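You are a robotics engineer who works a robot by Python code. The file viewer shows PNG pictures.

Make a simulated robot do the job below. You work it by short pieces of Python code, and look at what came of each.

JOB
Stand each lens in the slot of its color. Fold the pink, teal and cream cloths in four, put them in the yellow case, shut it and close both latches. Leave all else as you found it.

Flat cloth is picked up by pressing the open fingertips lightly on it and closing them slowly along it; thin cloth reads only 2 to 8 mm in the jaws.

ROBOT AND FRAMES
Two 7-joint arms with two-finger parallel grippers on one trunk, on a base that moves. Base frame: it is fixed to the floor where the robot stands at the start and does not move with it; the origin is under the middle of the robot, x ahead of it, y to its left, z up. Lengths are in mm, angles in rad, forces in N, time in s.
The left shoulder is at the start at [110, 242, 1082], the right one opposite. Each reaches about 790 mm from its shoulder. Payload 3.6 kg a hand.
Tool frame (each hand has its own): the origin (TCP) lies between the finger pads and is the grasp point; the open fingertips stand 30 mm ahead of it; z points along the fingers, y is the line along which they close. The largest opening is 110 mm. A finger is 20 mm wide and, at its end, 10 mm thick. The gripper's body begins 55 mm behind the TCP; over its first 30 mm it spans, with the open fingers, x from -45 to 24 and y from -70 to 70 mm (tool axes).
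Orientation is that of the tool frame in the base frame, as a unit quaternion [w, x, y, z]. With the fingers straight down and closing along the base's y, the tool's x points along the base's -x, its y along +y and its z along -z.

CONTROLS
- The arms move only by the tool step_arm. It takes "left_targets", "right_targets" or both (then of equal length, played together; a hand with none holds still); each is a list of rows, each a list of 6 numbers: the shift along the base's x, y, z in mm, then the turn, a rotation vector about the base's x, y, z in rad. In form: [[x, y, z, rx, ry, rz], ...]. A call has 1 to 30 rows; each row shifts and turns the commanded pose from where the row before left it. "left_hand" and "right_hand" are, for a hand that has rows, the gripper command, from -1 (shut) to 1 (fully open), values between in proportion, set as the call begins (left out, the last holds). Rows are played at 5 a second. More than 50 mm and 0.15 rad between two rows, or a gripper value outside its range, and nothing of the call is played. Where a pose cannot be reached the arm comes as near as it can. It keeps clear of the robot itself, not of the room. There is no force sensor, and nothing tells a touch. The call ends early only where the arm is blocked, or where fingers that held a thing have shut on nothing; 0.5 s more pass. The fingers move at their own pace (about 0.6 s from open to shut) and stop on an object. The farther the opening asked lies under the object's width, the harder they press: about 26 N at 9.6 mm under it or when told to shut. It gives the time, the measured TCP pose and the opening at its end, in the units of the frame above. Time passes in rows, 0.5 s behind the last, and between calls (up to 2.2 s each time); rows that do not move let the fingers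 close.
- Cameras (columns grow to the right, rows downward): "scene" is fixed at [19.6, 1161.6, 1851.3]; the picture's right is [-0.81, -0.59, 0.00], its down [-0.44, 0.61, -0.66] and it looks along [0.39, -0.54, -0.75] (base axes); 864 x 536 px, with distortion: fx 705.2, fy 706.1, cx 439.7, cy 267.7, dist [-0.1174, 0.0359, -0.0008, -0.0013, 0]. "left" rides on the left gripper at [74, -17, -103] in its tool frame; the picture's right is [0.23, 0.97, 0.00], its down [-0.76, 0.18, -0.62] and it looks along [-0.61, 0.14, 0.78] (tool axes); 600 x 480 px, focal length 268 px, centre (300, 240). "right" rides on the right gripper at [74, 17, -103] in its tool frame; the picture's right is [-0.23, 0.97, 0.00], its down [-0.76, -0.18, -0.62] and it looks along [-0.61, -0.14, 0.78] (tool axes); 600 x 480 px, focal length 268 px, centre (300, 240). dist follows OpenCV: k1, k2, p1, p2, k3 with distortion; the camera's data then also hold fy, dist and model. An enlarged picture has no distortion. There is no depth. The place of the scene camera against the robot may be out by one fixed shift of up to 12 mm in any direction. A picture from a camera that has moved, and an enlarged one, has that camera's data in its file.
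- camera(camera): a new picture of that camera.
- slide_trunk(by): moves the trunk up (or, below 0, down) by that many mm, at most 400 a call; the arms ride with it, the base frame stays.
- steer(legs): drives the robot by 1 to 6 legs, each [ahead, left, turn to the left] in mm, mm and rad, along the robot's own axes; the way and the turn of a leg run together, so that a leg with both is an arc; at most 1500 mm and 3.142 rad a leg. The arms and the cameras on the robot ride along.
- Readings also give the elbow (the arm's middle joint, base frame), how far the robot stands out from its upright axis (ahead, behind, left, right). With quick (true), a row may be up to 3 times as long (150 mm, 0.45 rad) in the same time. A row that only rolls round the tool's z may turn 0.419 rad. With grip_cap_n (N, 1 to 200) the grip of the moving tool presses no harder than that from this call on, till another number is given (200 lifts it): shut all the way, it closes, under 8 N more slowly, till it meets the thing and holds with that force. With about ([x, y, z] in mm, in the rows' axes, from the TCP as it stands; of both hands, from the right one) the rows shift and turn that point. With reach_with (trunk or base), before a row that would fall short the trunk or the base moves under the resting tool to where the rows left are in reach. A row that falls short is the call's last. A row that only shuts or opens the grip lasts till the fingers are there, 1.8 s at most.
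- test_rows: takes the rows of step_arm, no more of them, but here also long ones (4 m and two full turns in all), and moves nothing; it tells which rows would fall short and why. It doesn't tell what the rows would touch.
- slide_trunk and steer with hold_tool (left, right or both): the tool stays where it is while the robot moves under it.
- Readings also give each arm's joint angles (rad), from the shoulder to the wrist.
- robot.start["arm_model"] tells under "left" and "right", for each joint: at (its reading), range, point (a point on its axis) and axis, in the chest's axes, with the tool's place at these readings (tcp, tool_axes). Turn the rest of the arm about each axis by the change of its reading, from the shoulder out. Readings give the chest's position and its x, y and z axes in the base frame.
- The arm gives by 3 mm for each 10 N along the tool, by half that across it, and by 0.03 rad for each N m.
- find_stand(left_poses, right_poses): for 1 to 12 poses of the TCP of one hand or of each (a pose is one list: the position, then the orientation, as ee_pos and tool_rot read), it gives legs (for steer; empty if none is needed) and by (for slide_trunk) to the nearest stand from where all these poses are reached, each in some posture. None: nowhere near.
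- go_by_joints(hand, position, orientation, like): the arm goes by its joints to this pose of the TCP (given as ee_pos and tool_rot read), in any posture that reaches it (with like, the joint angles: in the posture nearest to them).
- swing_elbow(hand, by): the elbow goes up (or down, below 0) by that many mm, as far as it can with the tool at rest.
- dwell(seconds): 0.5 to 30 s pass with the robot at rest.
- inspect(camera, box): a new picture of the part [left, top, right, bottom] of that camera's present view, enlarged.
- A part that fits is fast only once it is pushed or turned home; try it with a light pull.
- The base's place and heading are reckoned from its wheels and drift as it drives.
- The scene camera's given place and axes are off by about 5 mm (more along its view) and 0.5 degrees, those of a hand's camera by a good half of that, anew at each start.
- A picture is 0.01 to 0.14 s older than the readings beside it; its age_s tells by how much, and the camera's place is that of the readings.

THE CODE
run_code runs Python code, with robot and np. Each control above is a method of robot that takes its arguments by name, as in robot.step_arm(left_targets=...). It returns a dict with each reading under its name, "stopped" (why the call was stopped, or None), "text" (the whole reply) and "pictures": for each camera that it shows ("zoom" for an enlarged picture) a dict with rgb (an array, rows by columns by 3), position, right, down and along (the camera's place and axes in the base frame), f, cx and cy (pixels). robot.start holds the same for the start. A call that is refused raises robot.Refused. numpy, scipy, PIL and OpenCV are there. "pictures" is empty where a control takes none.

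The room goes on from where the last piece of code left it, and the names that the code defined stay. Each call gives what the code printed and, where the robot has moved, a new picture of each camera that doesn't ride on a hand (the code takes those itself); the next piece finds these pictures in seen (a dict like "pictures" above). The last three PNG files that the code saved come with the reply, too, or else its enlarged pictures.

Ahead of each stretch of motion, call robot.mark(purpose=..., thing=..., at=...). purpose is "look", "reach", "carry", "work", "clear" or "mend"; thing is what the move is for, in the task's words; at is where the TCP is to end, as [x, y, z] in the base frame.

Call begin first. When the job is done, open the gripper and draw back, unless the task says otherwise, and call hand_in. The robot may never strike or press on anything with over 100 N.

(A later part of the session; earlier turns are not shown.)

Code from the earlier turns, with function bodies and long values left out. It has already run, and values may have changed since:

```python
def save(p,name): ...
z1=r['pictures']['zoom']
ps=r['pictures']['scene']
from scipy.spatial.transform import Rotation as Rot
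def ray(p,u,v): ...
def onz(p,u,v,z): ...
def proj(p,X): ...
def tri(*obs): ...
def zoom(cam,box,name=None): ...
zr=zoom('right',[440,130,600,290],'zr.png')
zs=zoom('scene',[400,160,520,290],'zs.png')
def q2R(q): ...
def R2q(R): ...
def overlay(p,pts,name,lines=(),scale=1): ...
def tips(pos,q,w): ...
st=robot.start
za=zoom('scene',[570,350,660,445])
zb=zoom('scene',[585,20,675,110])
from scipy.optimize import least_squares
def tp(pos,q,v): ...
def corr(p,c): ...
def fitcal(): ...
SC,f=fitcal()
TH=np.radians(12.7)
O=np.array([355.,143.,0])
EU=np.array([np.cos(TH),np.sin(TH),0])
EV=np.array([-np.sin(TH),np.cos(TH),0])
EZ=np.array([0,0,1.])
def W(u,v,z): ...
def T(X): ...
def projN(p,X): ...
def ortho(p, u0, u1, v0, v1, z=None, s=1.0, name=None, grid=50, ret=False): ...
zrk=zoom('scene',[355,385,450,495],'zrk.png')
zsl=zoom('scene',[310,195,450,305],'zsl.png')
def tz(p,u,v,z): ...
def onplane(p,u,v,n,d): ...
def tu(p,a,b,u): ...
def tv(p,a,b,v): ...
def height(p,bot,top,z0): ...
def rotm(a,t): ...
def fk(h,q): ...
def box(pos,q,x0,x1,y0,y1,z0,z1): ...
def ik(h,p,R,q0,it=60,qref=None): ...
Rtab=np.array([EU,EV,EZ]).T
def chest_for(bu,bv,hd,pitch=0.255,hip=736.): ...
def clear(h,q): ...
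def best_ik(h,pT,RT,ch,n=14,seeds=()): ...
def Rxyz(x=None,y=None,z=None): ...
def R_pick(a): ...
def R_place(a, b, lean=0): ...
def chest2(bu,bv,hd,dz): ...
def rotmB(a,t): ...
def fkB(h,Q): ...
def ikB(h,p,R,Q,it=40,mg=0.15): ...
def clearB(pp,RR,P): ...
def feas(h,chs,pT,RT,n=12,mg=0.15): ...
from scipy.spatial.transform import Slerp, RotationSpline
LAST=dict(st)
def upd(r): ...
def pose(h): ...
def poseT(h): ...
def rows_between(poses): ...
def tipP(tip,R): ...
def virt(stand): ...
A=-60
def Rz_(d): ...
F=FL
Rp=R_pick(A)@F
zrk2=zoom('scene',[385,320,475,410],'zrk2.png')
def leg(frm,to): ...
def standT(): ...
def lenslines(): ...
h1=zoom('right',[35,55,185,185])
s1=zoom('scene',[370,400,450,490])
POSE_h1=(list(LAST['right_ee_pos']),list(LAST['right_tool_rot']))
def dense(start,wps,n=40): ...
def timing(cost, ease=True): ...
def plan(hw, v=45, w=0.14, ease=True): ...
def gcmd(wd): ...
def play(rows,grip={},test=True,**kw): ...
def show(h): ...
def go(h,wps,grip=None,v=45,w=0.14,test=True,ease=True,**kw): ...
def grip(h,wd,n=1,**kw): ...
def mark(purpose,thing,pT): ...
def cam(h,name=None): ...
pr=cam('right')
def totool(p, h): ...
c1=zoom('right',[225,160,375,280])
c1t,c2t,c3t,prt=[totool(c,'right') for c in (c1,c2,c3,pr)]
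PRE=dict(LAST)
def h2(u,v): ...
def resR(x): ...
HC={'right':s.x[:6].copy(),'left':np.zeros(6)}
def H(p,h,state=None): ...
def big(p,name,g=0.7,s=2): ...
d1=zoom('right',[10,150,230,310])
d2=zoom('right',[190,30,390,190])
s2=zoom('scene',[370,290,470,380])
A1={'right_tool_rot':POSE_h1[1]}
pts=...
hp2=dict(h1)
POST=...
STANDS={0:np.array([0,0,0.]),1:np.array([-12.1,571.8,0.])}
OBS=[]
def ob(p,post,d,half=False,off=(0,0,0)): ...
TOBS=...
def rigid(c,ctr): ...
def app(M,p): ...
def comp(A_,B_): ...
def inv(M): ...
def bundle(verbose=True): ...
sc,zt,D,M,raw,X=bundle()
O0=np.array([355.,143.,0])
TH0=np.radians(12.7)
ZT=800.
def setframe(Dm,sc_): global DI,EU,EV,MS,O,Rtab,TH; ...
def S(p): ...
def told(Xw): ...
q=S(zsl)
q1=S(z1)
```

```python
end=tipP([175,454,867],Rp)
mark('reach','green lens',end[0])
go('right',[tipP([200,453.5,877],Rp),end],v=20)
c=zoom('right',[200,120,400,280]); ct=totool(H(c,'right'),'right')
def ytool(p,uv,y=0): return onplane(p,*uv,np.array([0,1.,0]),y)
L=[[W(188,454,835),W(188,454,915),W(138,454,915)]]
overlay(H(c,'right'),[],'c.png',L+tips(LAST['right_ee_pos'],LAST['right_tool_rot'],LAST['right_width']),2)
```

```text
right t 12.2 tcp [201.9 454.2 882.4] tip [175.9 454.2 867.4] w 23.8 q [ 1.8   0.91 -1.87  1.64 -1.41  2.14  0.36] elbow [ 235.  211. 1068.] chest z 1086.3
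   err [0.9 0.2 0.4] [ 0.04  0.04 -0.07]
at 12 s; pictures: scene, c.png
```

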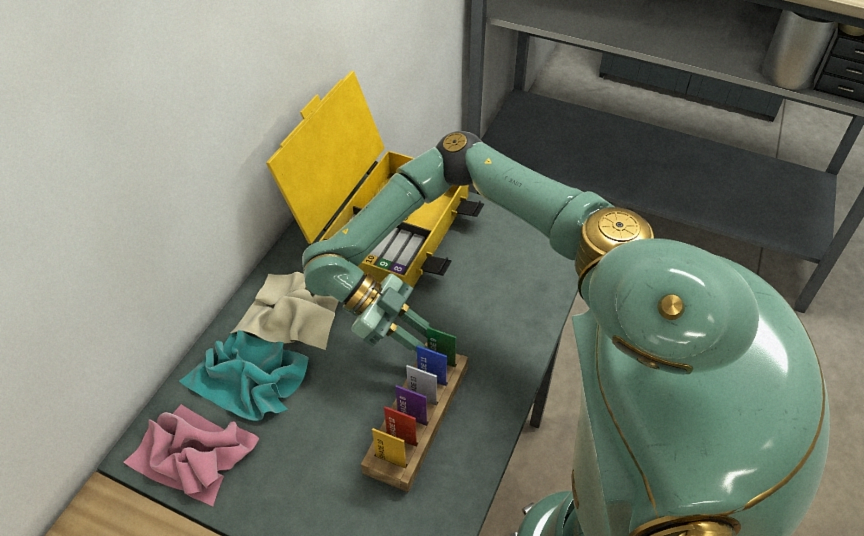

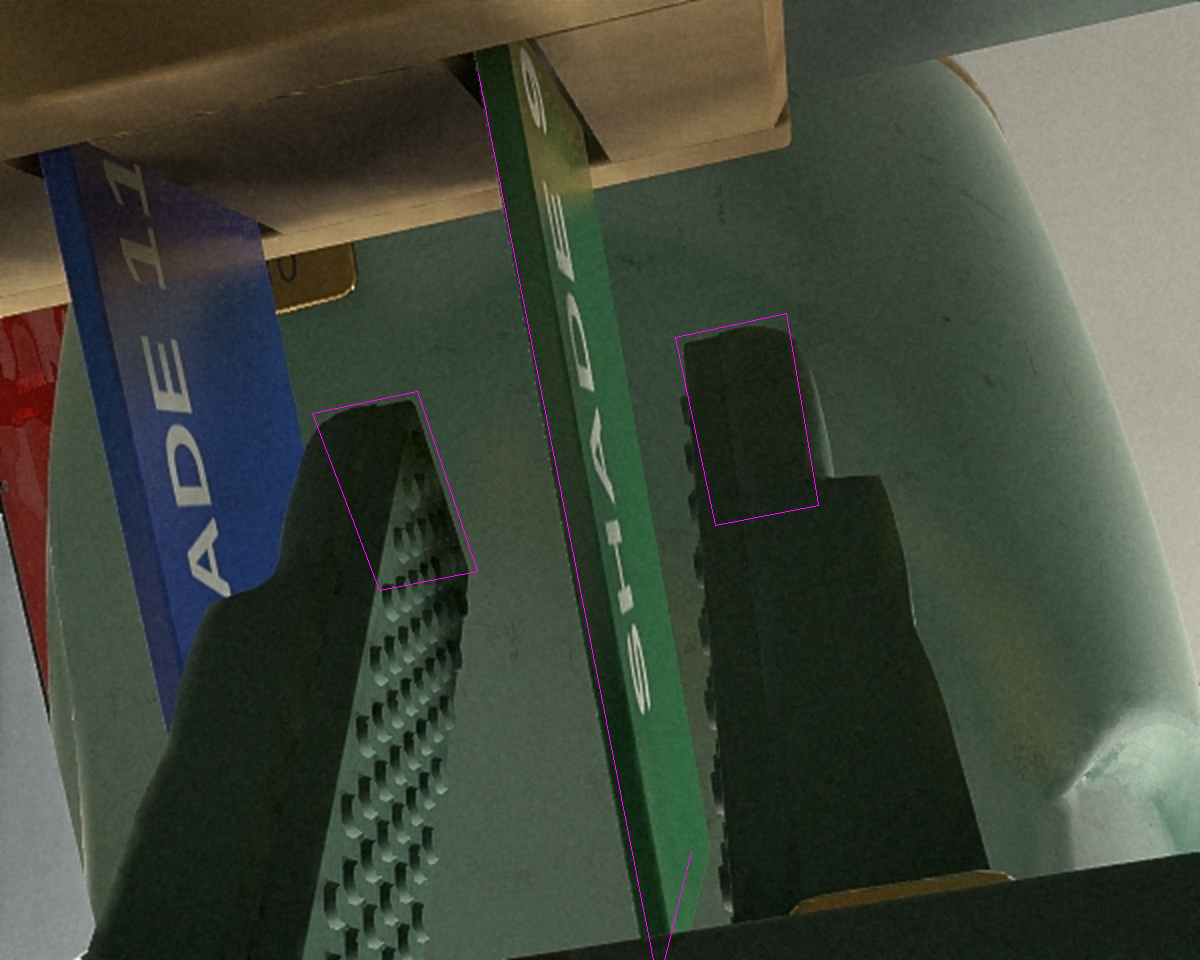

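```python
grip('right',0)
c=zoom('right',[200,120,400,280]); big(c,'c.png')
RL=R_place(A,1)@F
def slerp(R0,R1,t): return Slerp([0,1],Rot.from_matrix([R0,R1]))(t).as_matrix()
p0=poseT('right')[0]+30*Rp[:,2]
mark('carry','green lens',tipP([339,247,850],RL)[0])
go('right',[tipP(p0+[0,0,34],Rp),tipP([225,425,945],slerp(Rp,RL,0.12)),tipP([330,265,950],slerp(Rp,RL,0.9)),tipP([339,247,912],RL)],v=40)
pr=cam('right'); big(pr,'r.png',1)
```

```text
right width 1.9
right t 16.8 tcp [339.  231.5 937.5] tip [339.1 246.4 911.5] w 1.9 q [ 2.42  1.73 -2.01  1.71 -1.74  1.8  -1.67] elbow [  68.   41. 1059.] chest z 1086.3
   err [-0.  -0.5 -0.5] [-0.15 -0.23  0.02]
at 17 s; pictures: scene, c.png, r.png
```

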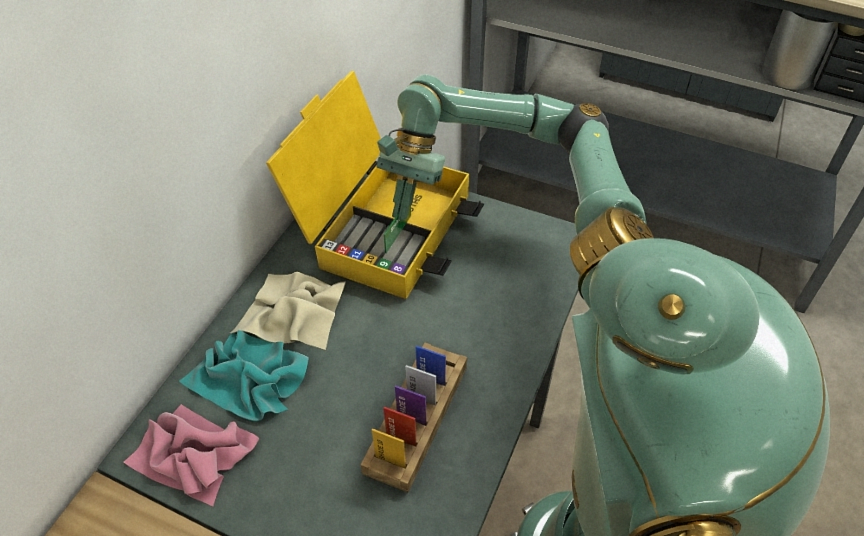

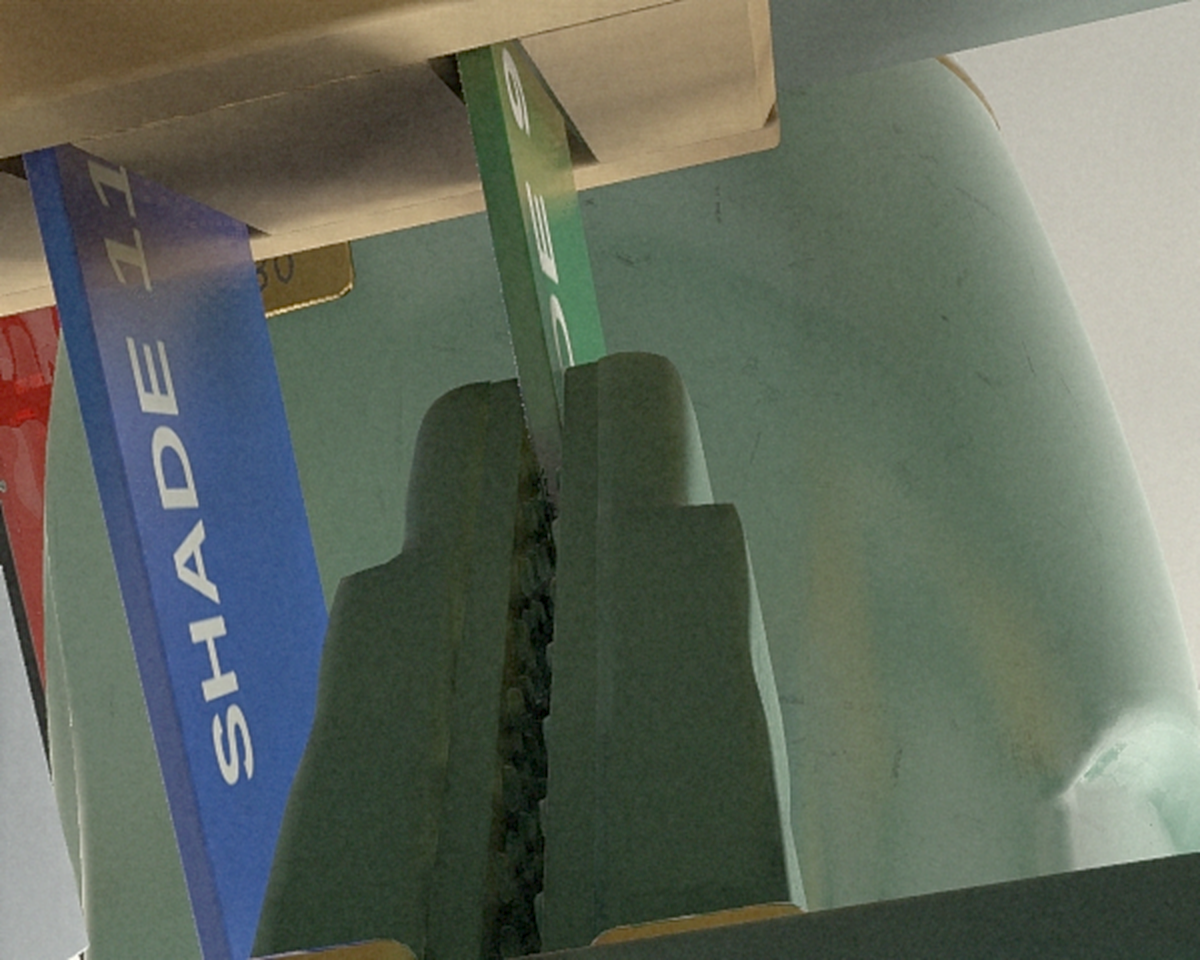

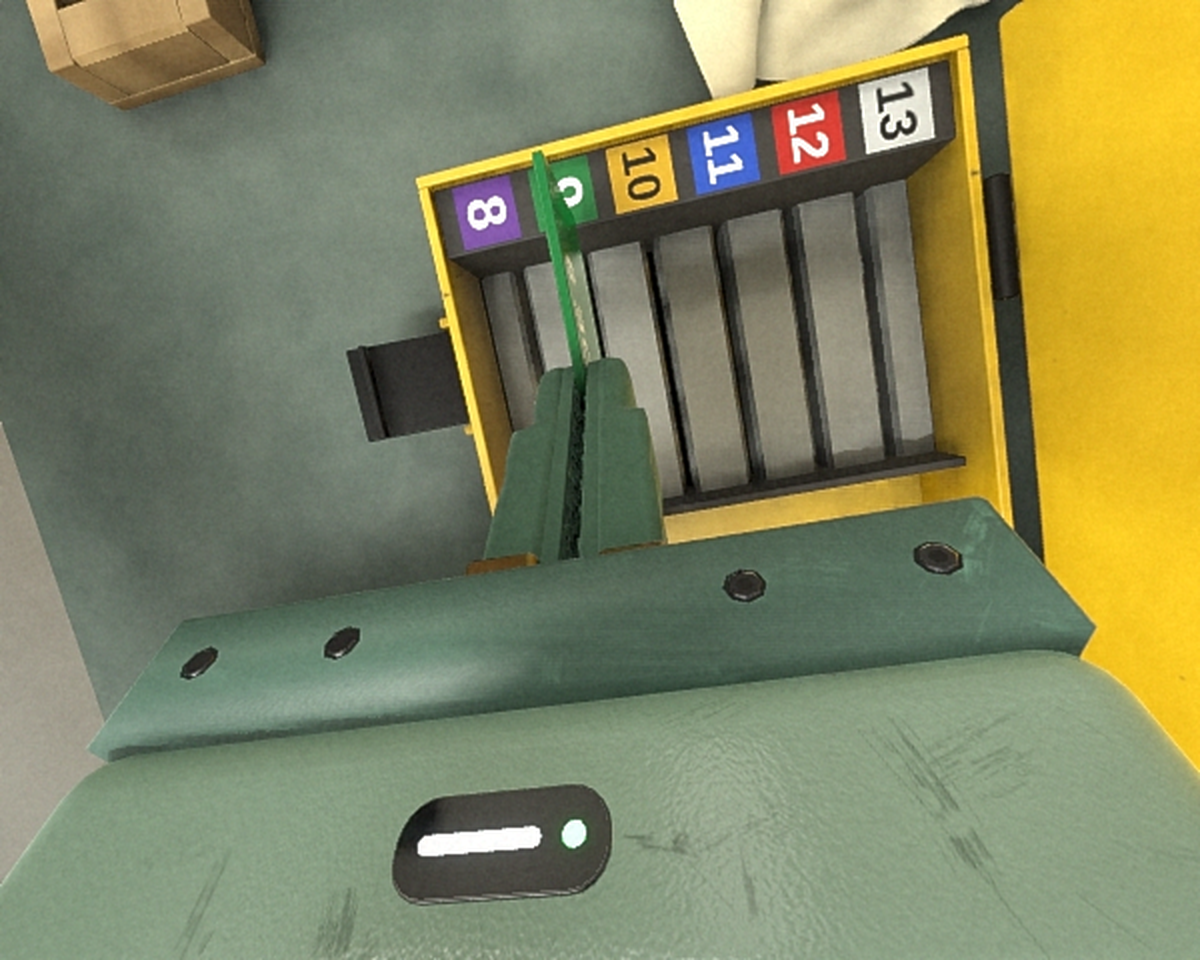

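```python
e1=zoom('right',[205,55,365,183]); big(e1,'e1.png')
e2=zoom('right',[310,10,520,270]); big(e2,'e2.png')
e3=zoom('scene',[310,195,440,290],'e3.png')
POST['R3']=('right',LAST['right_ee_pos'],LAST['right_tool_rot'],1); ST3=dict(LAST)
```

```text
at 17 s; pictures: e1.png, e2.png, e3.png
```

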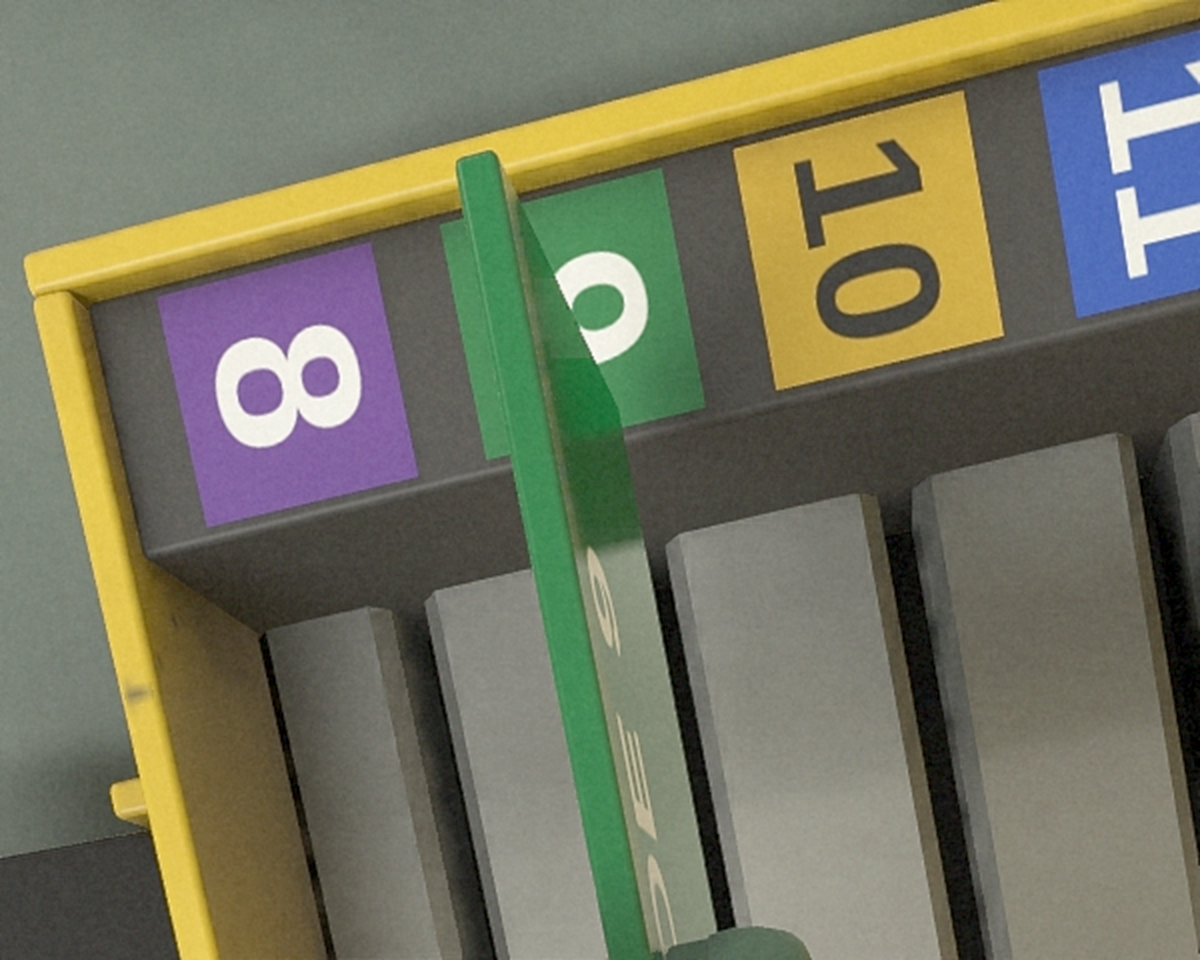

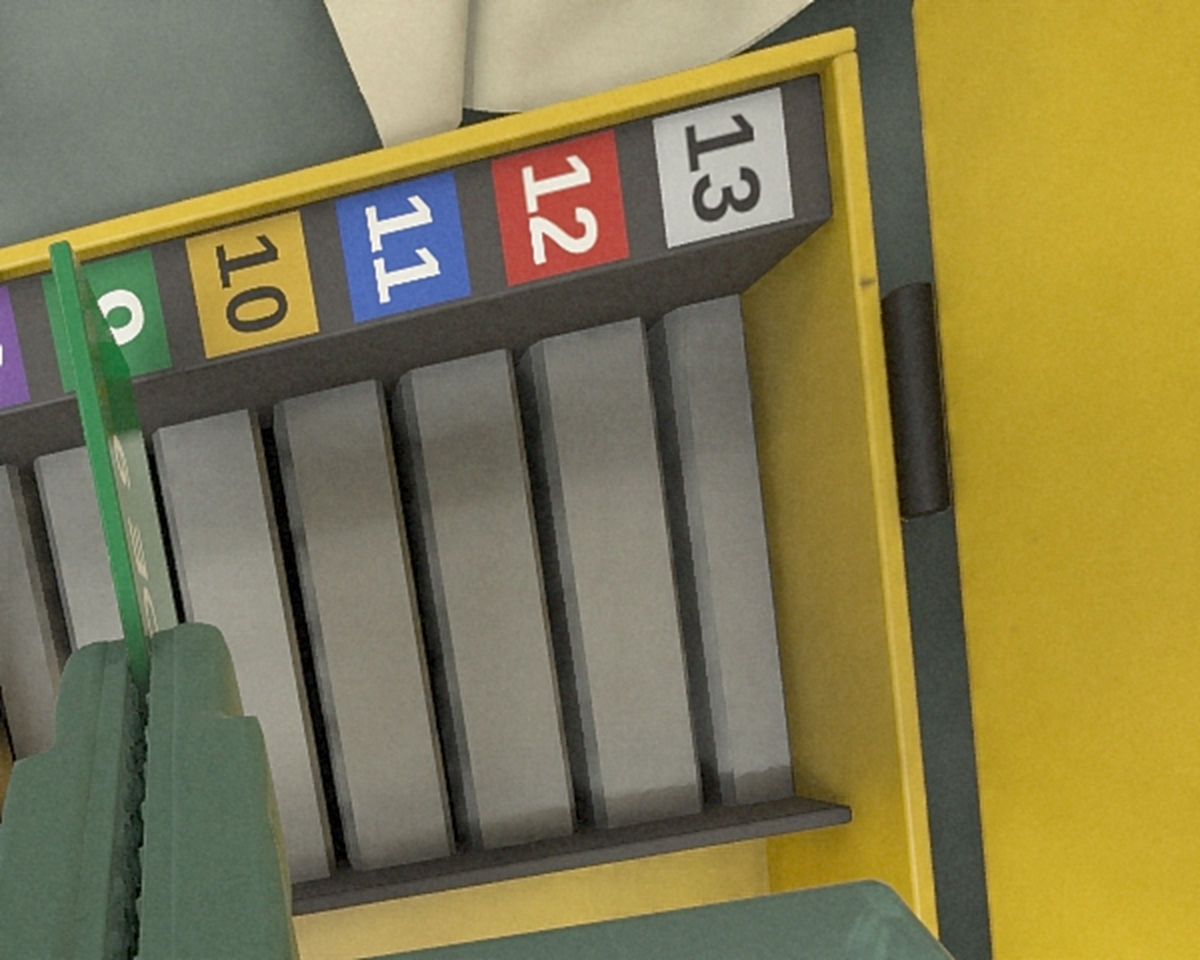

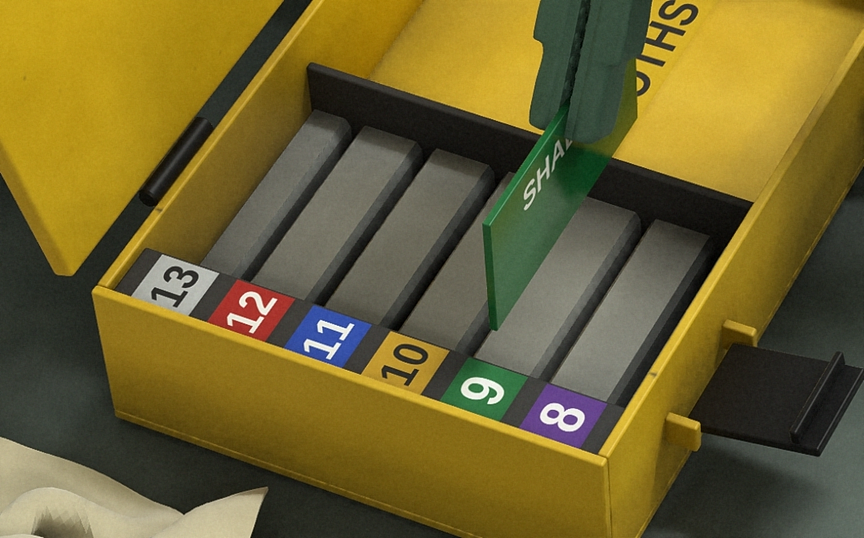

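```python
ob(e3,None,{'l13p':(162,254),'l13m':(220,273),'l12p':(237,279),'l12m':(296,299),'l11p':(313,305),'l11m':(372,324),'l10p':(390,331),'l10m':(450,350),'l9p':(468,357),'l9m':(529,377),'l8p':(547,383),'l8m':(608,403),
  'r12p':(366,126),'r12m':(414,141),'r11p':(436,149),'r11m':(485,165),'r13p':(314,110),'r13m':(345,118),'Gt':(488,225),'cFL':(607,460),'cBL':(92,290),'div':(308,65)})
ob(e3,None,{'Gb':(495,330)})
ob(e1,'R3',{'l8m':(208,526),'l8p':(417,475),'l9m':(486,459),'l9p':(705,406),'l10m':(777,389),'l10p':(1003,334),'Gt':(477,154),'cFL':(24,257)},True)
ob(e1,'R3',{'Gb':(619,405)},True,1.5*np.array([np.cos(TH0),np.sin(TH0),0]))
ob(e2,'R3',{'l11m':(354,322),'l11p':(471,292),'l12m':(508,286),'l12p':(629,256),'l13m':(668,248),'l13p':(793,217),'r12p':(703,812),'r12m':(606,827),'r11p':(573,833),'r11m':(481,849),'r13p':(793,795),'r13m':(735,805),'cBL':(856,28),'div':(850,812)},True)
sc,zt,D,M,raw,X=bundle()
Y=inv(M['R3'])
for k in sorted(X):
    if k[0] in 'lGcd' or k[:2]=='r1': print(k,T(Y[0]@X[k]+Y[1]))
```

```text
cost 34.96447850818843 87 max 3.2160344429042422 106 98
SC [  6.     2.94 -20.78] [-0.69  4.35  2.39] zt 799.8754220777791
1 [ 4.71 -1.19] -0.6353412393309894
R0 [-1.14  0.59 -1.88] [ 0.09 -0.01  0.24]
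L0 [ 0.32 -0.82  0.5 ] [0. 0. 0.]
R1 [-1.52  0.31 -0.45] [-0.23  0.64 -0.01]
R2 [-0.08  1.23  0.83] [ 0.22 -0.01 -0.33]
R3 [ 1.83 -1.6   3.06] [ 0.36 -0.31  0.17]
Gb [339.31 304.29 870.14]
Gt [339.05 305.2  920.23]
cBL [474.27 333.01 858.82]
cFL [285.98 333.29 860.78]
div [468.61 193.92 843.31]
l10m [354.96 306.89 856.13]
l10p [376.89 306.99 855.8 ]
l11m [383.61 306.88 856.17]
l11p [405.58 307.11 856.1 ]
l12m [412.32 306.68 855.73]
l12p [434.31 306.69 855.88]
l13m [441.08 306.45 855.78]
l13p [462.96 306.54 855.63]
l8m [297.29 307.13 856.32]
l8p [319.15 307.16 856.26]
l9m [325.97 307.07 856.02]
l9p [348.05 307.07 855.93]
la1 [231.1   72.1  836.74]
la2 [231.63 112.2  836.22]
r11m [397.84 195.69 823.23]
r11p [418.47 195.3  822.65]
r12m [426.18 195.82 823.86]
r12p [447.18 194.97 822.7 ]
r13m [454.28 195.76 824.22]
r13p [467.21 195.52 823.  ]
at 17 s; pictures: none, as the robot has not moved
```

```python
q=H(e2,'right',ST3)
for nm,a,b in (('12',((505,349),(543,340)),((573,833),(606,827))),('11',((375,379),(411,373)),((449,856),(481,849))),('10',((246,408),(283,401)),None),('13',((640,316),(677,310)),((703,812),(735,805)))):
    print(nm,np.mean([tz(q,*h2(*x),823) for x in a],0),None if b is None else np.mean([tz(q,*h2(*x),823) for x in b],0))
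RS=Rot.from_euler('yz',[0.2,-0.5],degrees=True).as_matrix()@RL
mark('carry','green lens',tipP([336.6,246,846],RS)[0])
go('right',[tipP([336.7,245.2,896],RS),tipP([336.6,245.8,882],RS),tipP([336.6,246.0,868],RS)],v=16)
f1=zoom('right',[200,20,400,200]); big(f1,'f1.png')
f2=zoom('scene',[350,200,430,285],'f2.png')
```

```text
12 [422.59 304.38 823.  ] [422.33 195.45 823.  ]
11 [394.08 304.29 823.  ] [393.57 195.17 823.  ]
10 [365.2 304.7 823. ] None
13 [450.82 304.3  823.  ] [451.2 195.3 823. ]
right t 18.2 tcp [336.2 231.4 894.2] tip [336.3 246.5 868.3] w 1.9 q [ 2.36  1.75 -2.08  1.72 -1.67  1.64 -1.66] elbow [  62.   39. 1054.] chest z 1086.3
   err [-0.4  0.4  0.2] [ 0.37 -0.19  0.02]
at 18 s; pictures: scene, f1.png, f2.png
```

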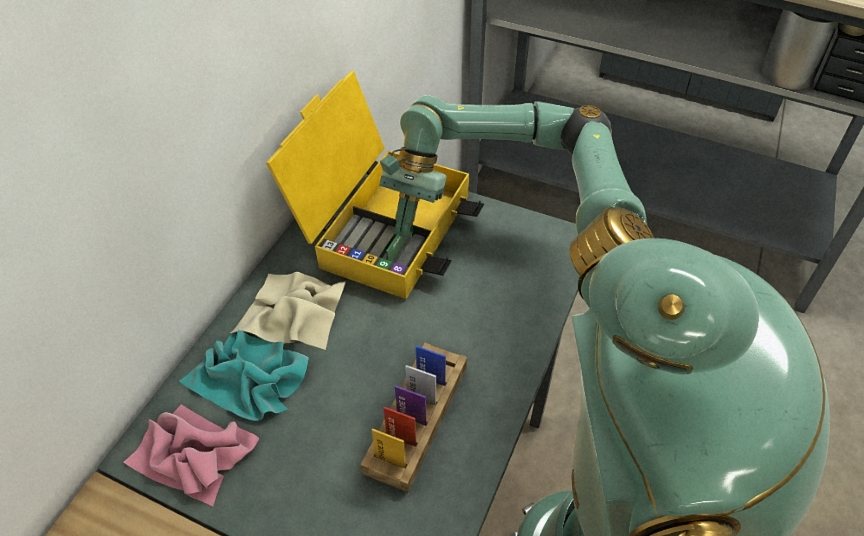

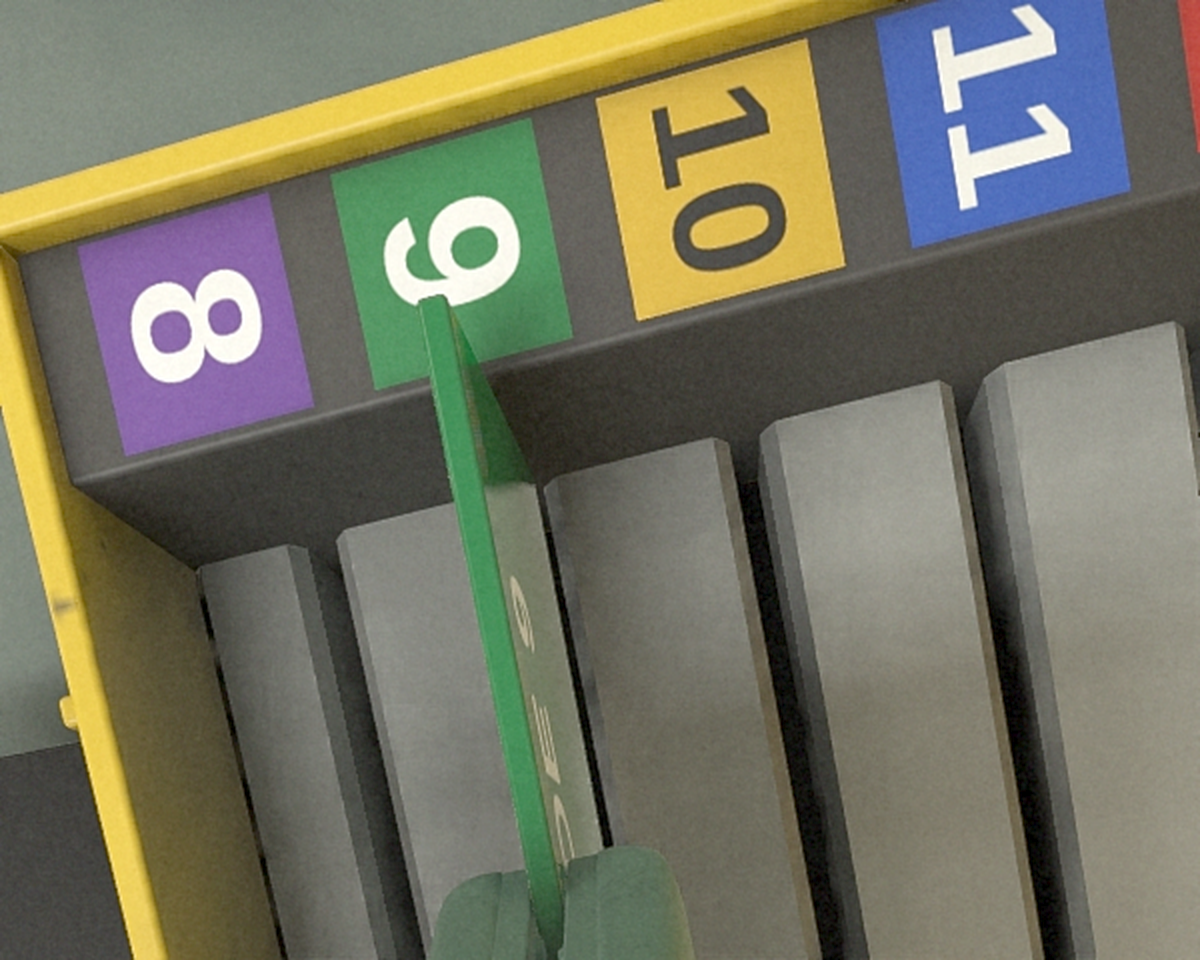

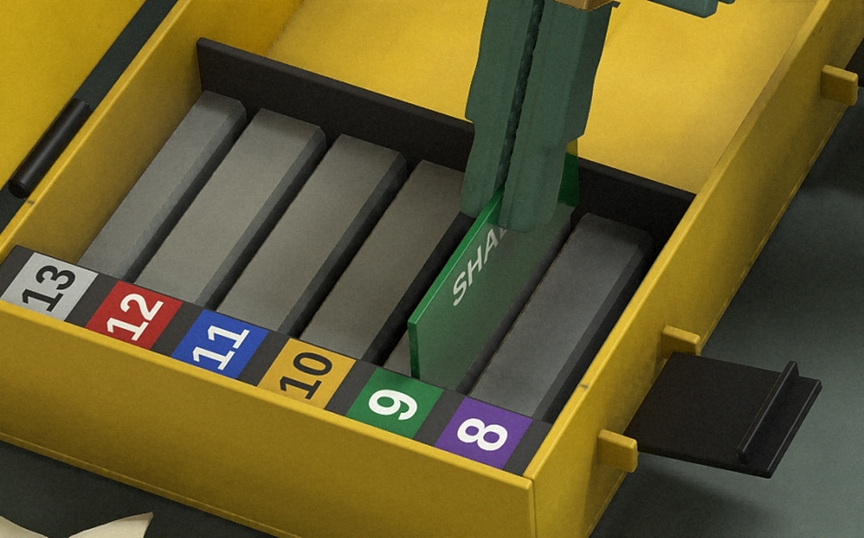

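```python
go('right',[tipP([336.6,246.0,845],RS)],v=10)
f1=zoom('right',[200,20,400,200]); big(f1,'f1.png')
f2=zoom('scene',[350,200,430,285],'f2.png')
```

```text
right t 19.6 tcp [336.9 231.1 871.3] tip [336.8 246.1 845.3] w 1.9 q [ 2.32  1.73 -2.13  1.7  -1.62  1.56 -1.66] elbow [  64.   39. 1056.] chest z 1086.3
   err [0.4 0.1 0.3] [0.1  0.34 0.06]
at 20 s; pictures: scene, f1.png, f2.png
```

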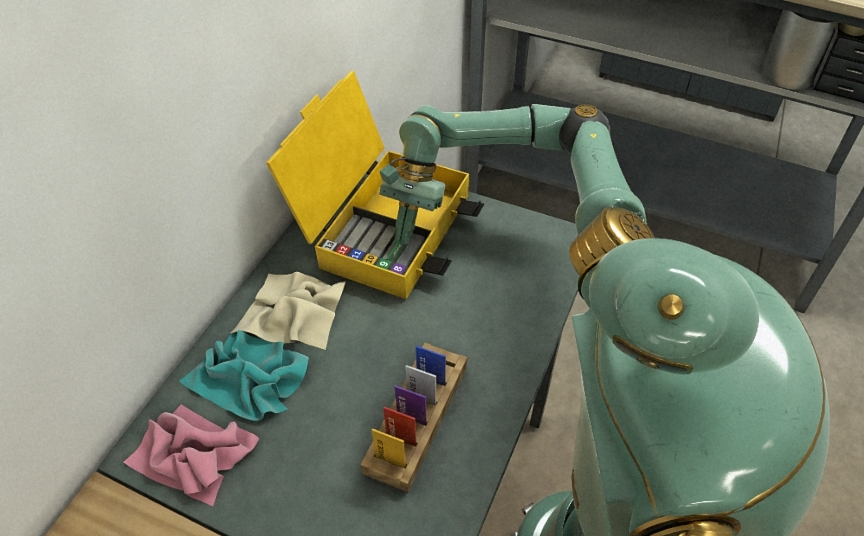

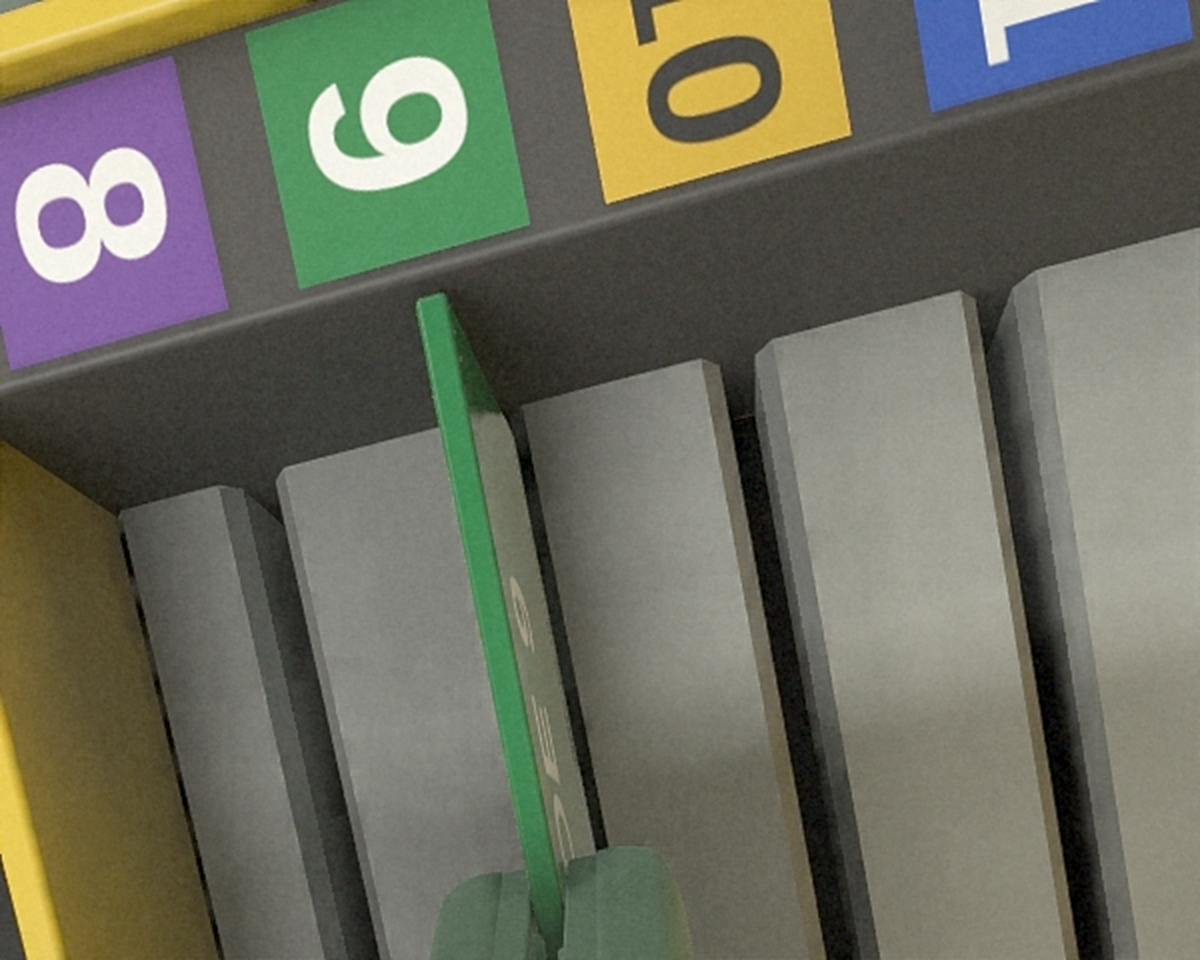

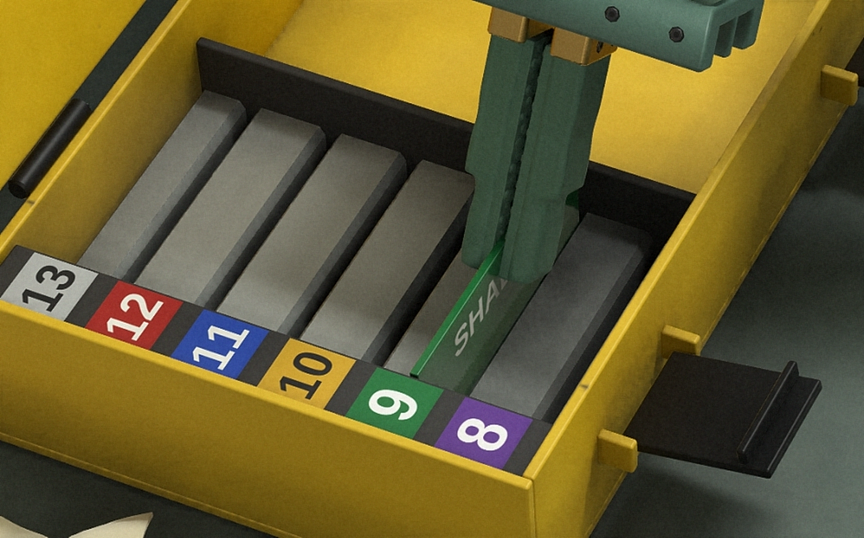

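```python
mark('clear','green lens',tipP([336.6,240,900],RS)[0])
grip('right',14)
f3=zoom('right',[200,20,400,200]); big(f3,'f1.png')
f4=zoom('scene',[350,200,430,285],'f2.png')
q=totool(H(c1,'right',PRE),'right') if False else corr(c1t,HC['right'])
for nm,pt in dict(tipouter=(850,125),stepin=(912,315),stepout=(975,316),top=(1120,838)).items():
    print(nm,onplane(q,*h2(*pt),np.array([1.,0,0]),9.5))
q=S(z1)
for n,pt in dict(lidL=(202,222),lidLb=(295,396),lidLb2=(299,394),lidLt=(205,218)).items(): print(n,tv(q,*pt,333))
q=H(e2,'right',ST3)
print('lid lower edge',[tz(q,*h2(*pt),z) for pt in ((914,8),(990,955)) for z in (861,866)])
```

```text
right width 13.8
tipouter [ 9.5  21.6  27.14]
stepin [ 9.5  22.82  2.27]
stepout [ 9.5  26.15  0.88]
top [  9.5   26.33 -40.45]
lidL [ 545.43  333.   1050.16]
lidLb [487.73 333.   870.62]
lidLb2 [482.94 333.   875.21]
lidLt [ 541.42  333.   1055.64]
lid lower edge [array([482.12, 332.74, 861.  ]), array([479.03, 330.48, 866.  ]), array([482.04, 165.51, 861.  ]), array([478.96, 167.42, 866.  ])]
at 20 s; pictures: scene, f1.png, f2.png
```

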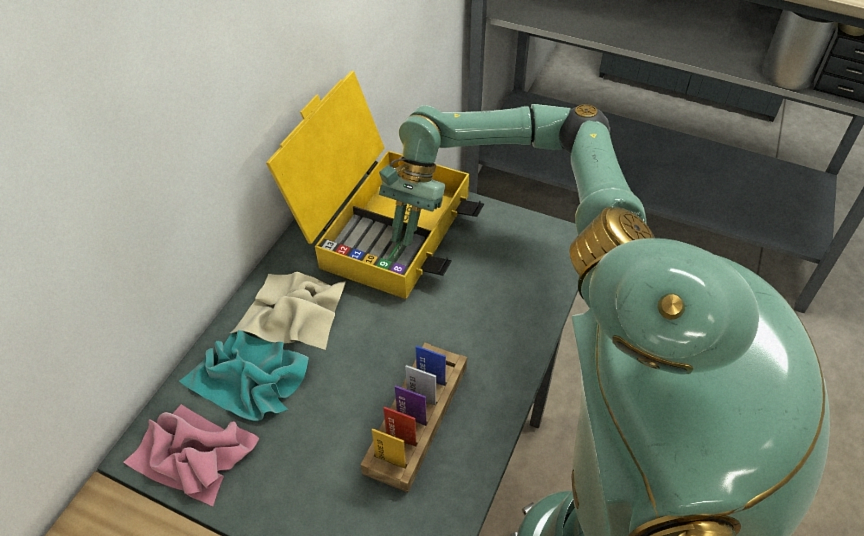

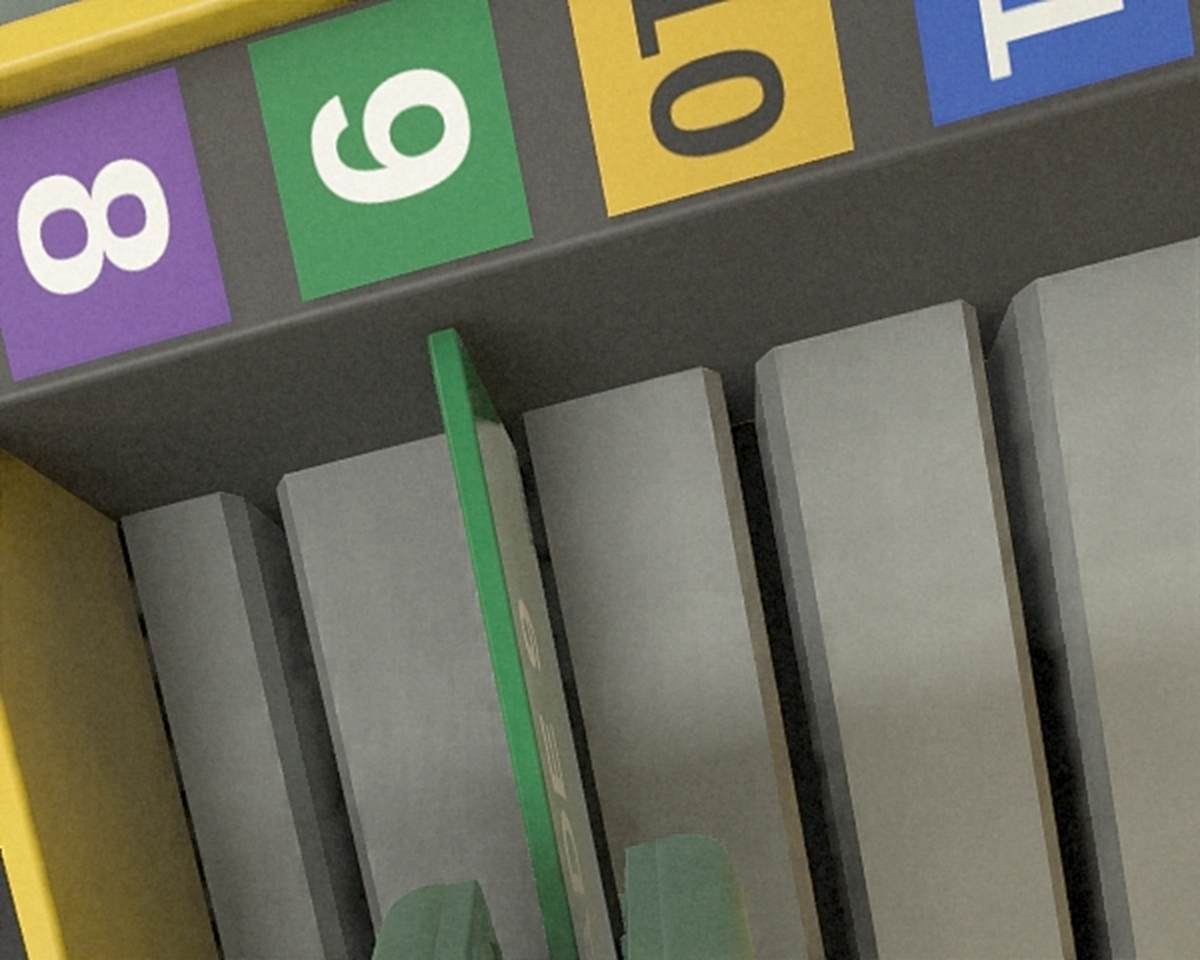

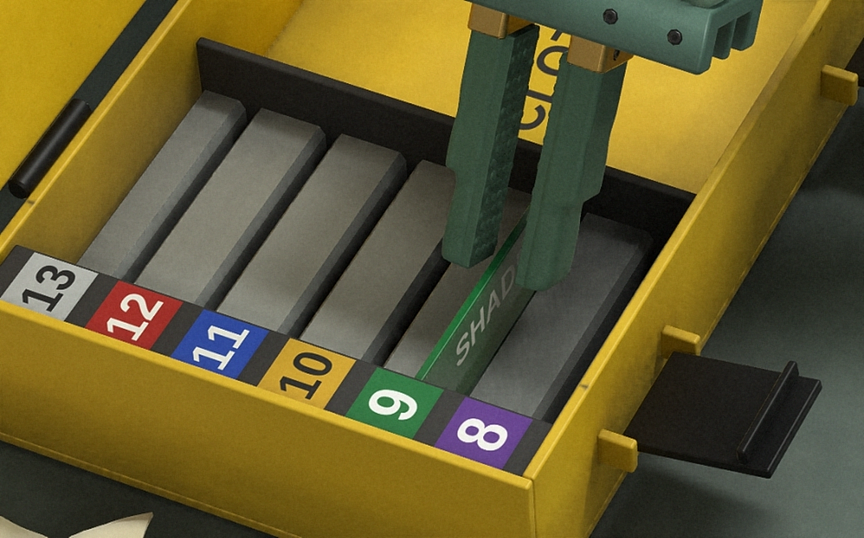

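```python
LP=dict(blue=(188.0,493.0),white=(187.3,533.0),purple=(186.6,572.8),red=(186.3,612.3),yellow=(185.8,652.2))
SL={8:308.0,9:336.7,10:365.4,11:394.1,12:422.7,13:451.2}
def tipnow(h):
    p,R=poseT(h); return p+30*R[:,2]
def reach_lens(n,first=None,dv=0,zg=867):
    u,v=LP[n]; v+=dv; t=tipnow('right'); R0=poseT('right')[1]
    end=tipP([u-13,v,zg],Rp); mark('reach',n+' lens',end[0])
    wp=(first or [tipP([t[0],t[1]-6,882],R0)])+[tipP([min(t[0],380)-15,t[1]+30,915],slerp(R0,Rp,0.12)),tipP([255,v-35,912],slerp(R0,Rp,0.88)),tipP([u+22,v,zg+15],Rp),tipP([u+5,v,zg+7],Rp),end]
    go('right',wp,grip=None,v=40)
    lenscheck(n)
def lenscheck(n):
    u,v=LP[n]; t=tipnow('right'); c=zoom('right',[200,120,400,280]); q=H(c,'right')
    L=[[W(u,t[1]+s,835),W(u,t[1]+s,915)] for s in (-1.5,1.5)]
    overlay(q,[],'c.png',L,2); return q
def reach_lens(n,first=None,dv=0,zg=867):
    u,v=LP[n]; v+=dv; t=tipnow('right'); R0=poseT('right')[1]
    end=tipP([u-13,v,zg],Rp); mark('reach',n+' lens',end[0])
    wp=(first or [tipP([t[0],t[1]-6,882],R0)])+[tipP([min(t[0],380)-15,t[1]+30,915],slerp(R0,Rp,0.12)),tipP([255,v-35,912],slerp(R0,Rp,0.88)),tipP([u+24,v,zg+15],Rp),tipP([u+5,v,zg+7],Rp),end]
    rows=plan({'right':wp},40,0.14)['right']
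    r=robot.test_rows(right_targets=rows[:30]); assert 'every row' in r['text'],r['text']
    go('right',wp,grip=None,v=40,test=False)
    return lenscheck(n)
qc=reach_lens('blue')
```

```text
right t 24.5 tcp [200.7 492.2 881.3] tip [174.7 492.2 866.3] w 13.8 q [ 1.85  0.79 -1.94  1.58 -1.29  2.05  0.41] elbow [ 247.  247. 1077.] chest z 1086.6
   err [-0.3 -0.8 -0.7] [-0.24 -0.08 -0.06]
at 24 s; pictures: scene, c.png
```

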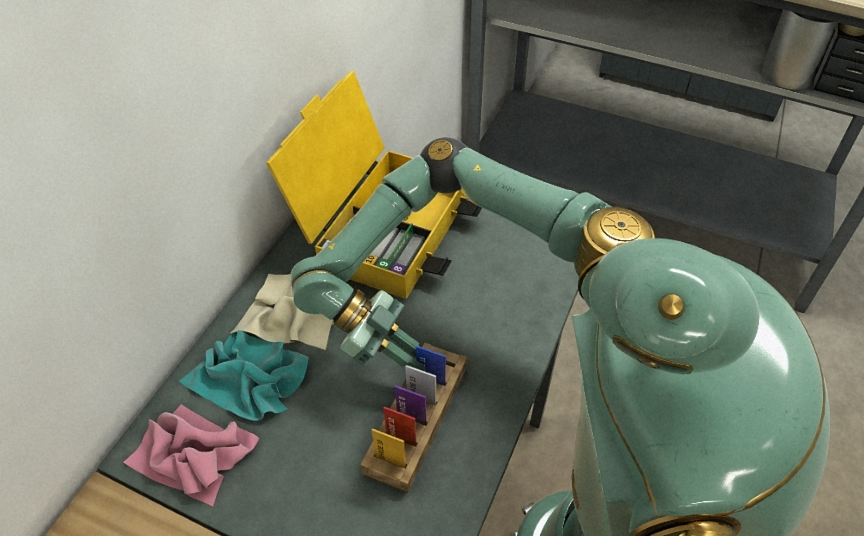

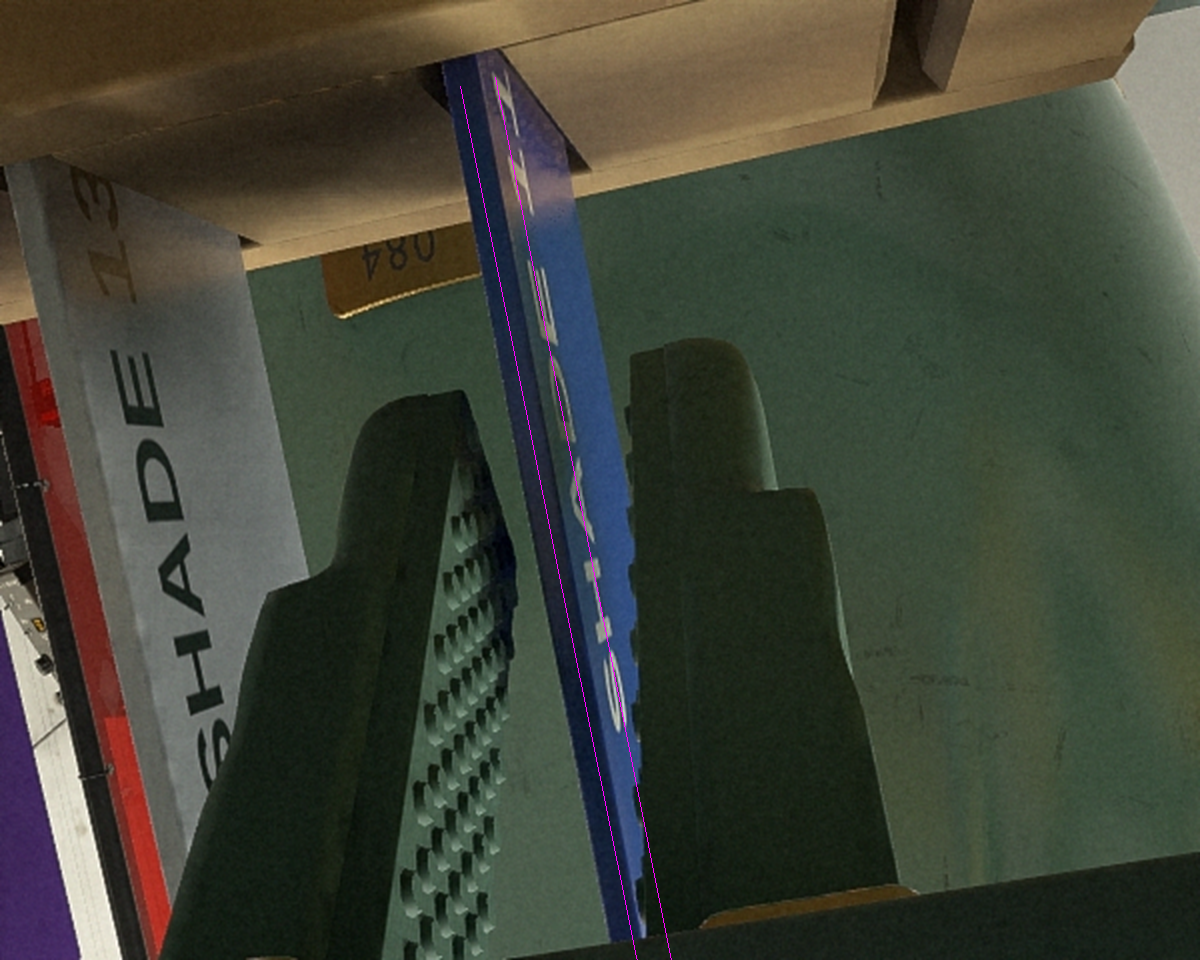

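```python
def close_lens(dv):
    d=EV*dv; play({'right':[[float(d[0]),float(d[1]),0,0,0,0],[0]*6,[0]*6]},{'right':0},False); print('width',LAST['right_width'])
def carry_lens(n,slot,zstop=902,Rs=None,du=0):
    global TV
    Rs=RS if Rs is None else Rs
    p0=tipnow('right'); TV=246.0+(867.4-p0[2]); u=SL[slot]+du
    mark('carry',n+' lens',tipP([SL[slot],TV,843],Rs)[0])
    go('right',[tipP(p0+[0,0,34],Rp),tipP([240,p0[1]-25,942],slerp(Rp,Rs,0.12)),tipP([min(u,430)-10,268,945],slerp(Rp,Rs,0.9)),tipP([u,TV,zstop],Rs)],v=40)
    return slotcheck(slot)
def slotcheck(slot,box=(200,20,400,200)):
    c=zoom('right',box); q=H(c,'right'); p,R=poseT('right'); t=p+30*R[:,2]; u=SL[slot]
    L=[[W(u+s,304.4,823),W(u+s,230,823)] for s in (-3.85,3.85)]+[[W(u-11,307,856),W(u+11,307,856)]]
    Rl=R@RL.T; dv=TV-246.0
    L+=[[W(*(t+Rl@np.array([x,y,z]))) for x,y,z in ((-1.5,0,8.7),(-1.5,58.6-dv,8.7),(1.5,58.6-dv,8.7),(1.5,58.6-dv,-41.5),(1.5,0,-41.5))]]
    overlay(q,[],'c.png',L,2); return q
close_lens(1.4)
qc=carry_lens('blue',11)
```

```text
width 1.9
right t 29.4 tcp [393.8 231.2 927.7] tip [393.8 246.1 901.7] w 1.9 q [ 2.24  1.54 -1.96  1.45 -1.58  1.7  -1.76] elbow [ 112.   64. 1087.] chest z 1086.6
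   err [-0.3 -0.4 -0.3] [-0.12  0.03  0.06]
at 29 s; pictures: scene, c.png
```

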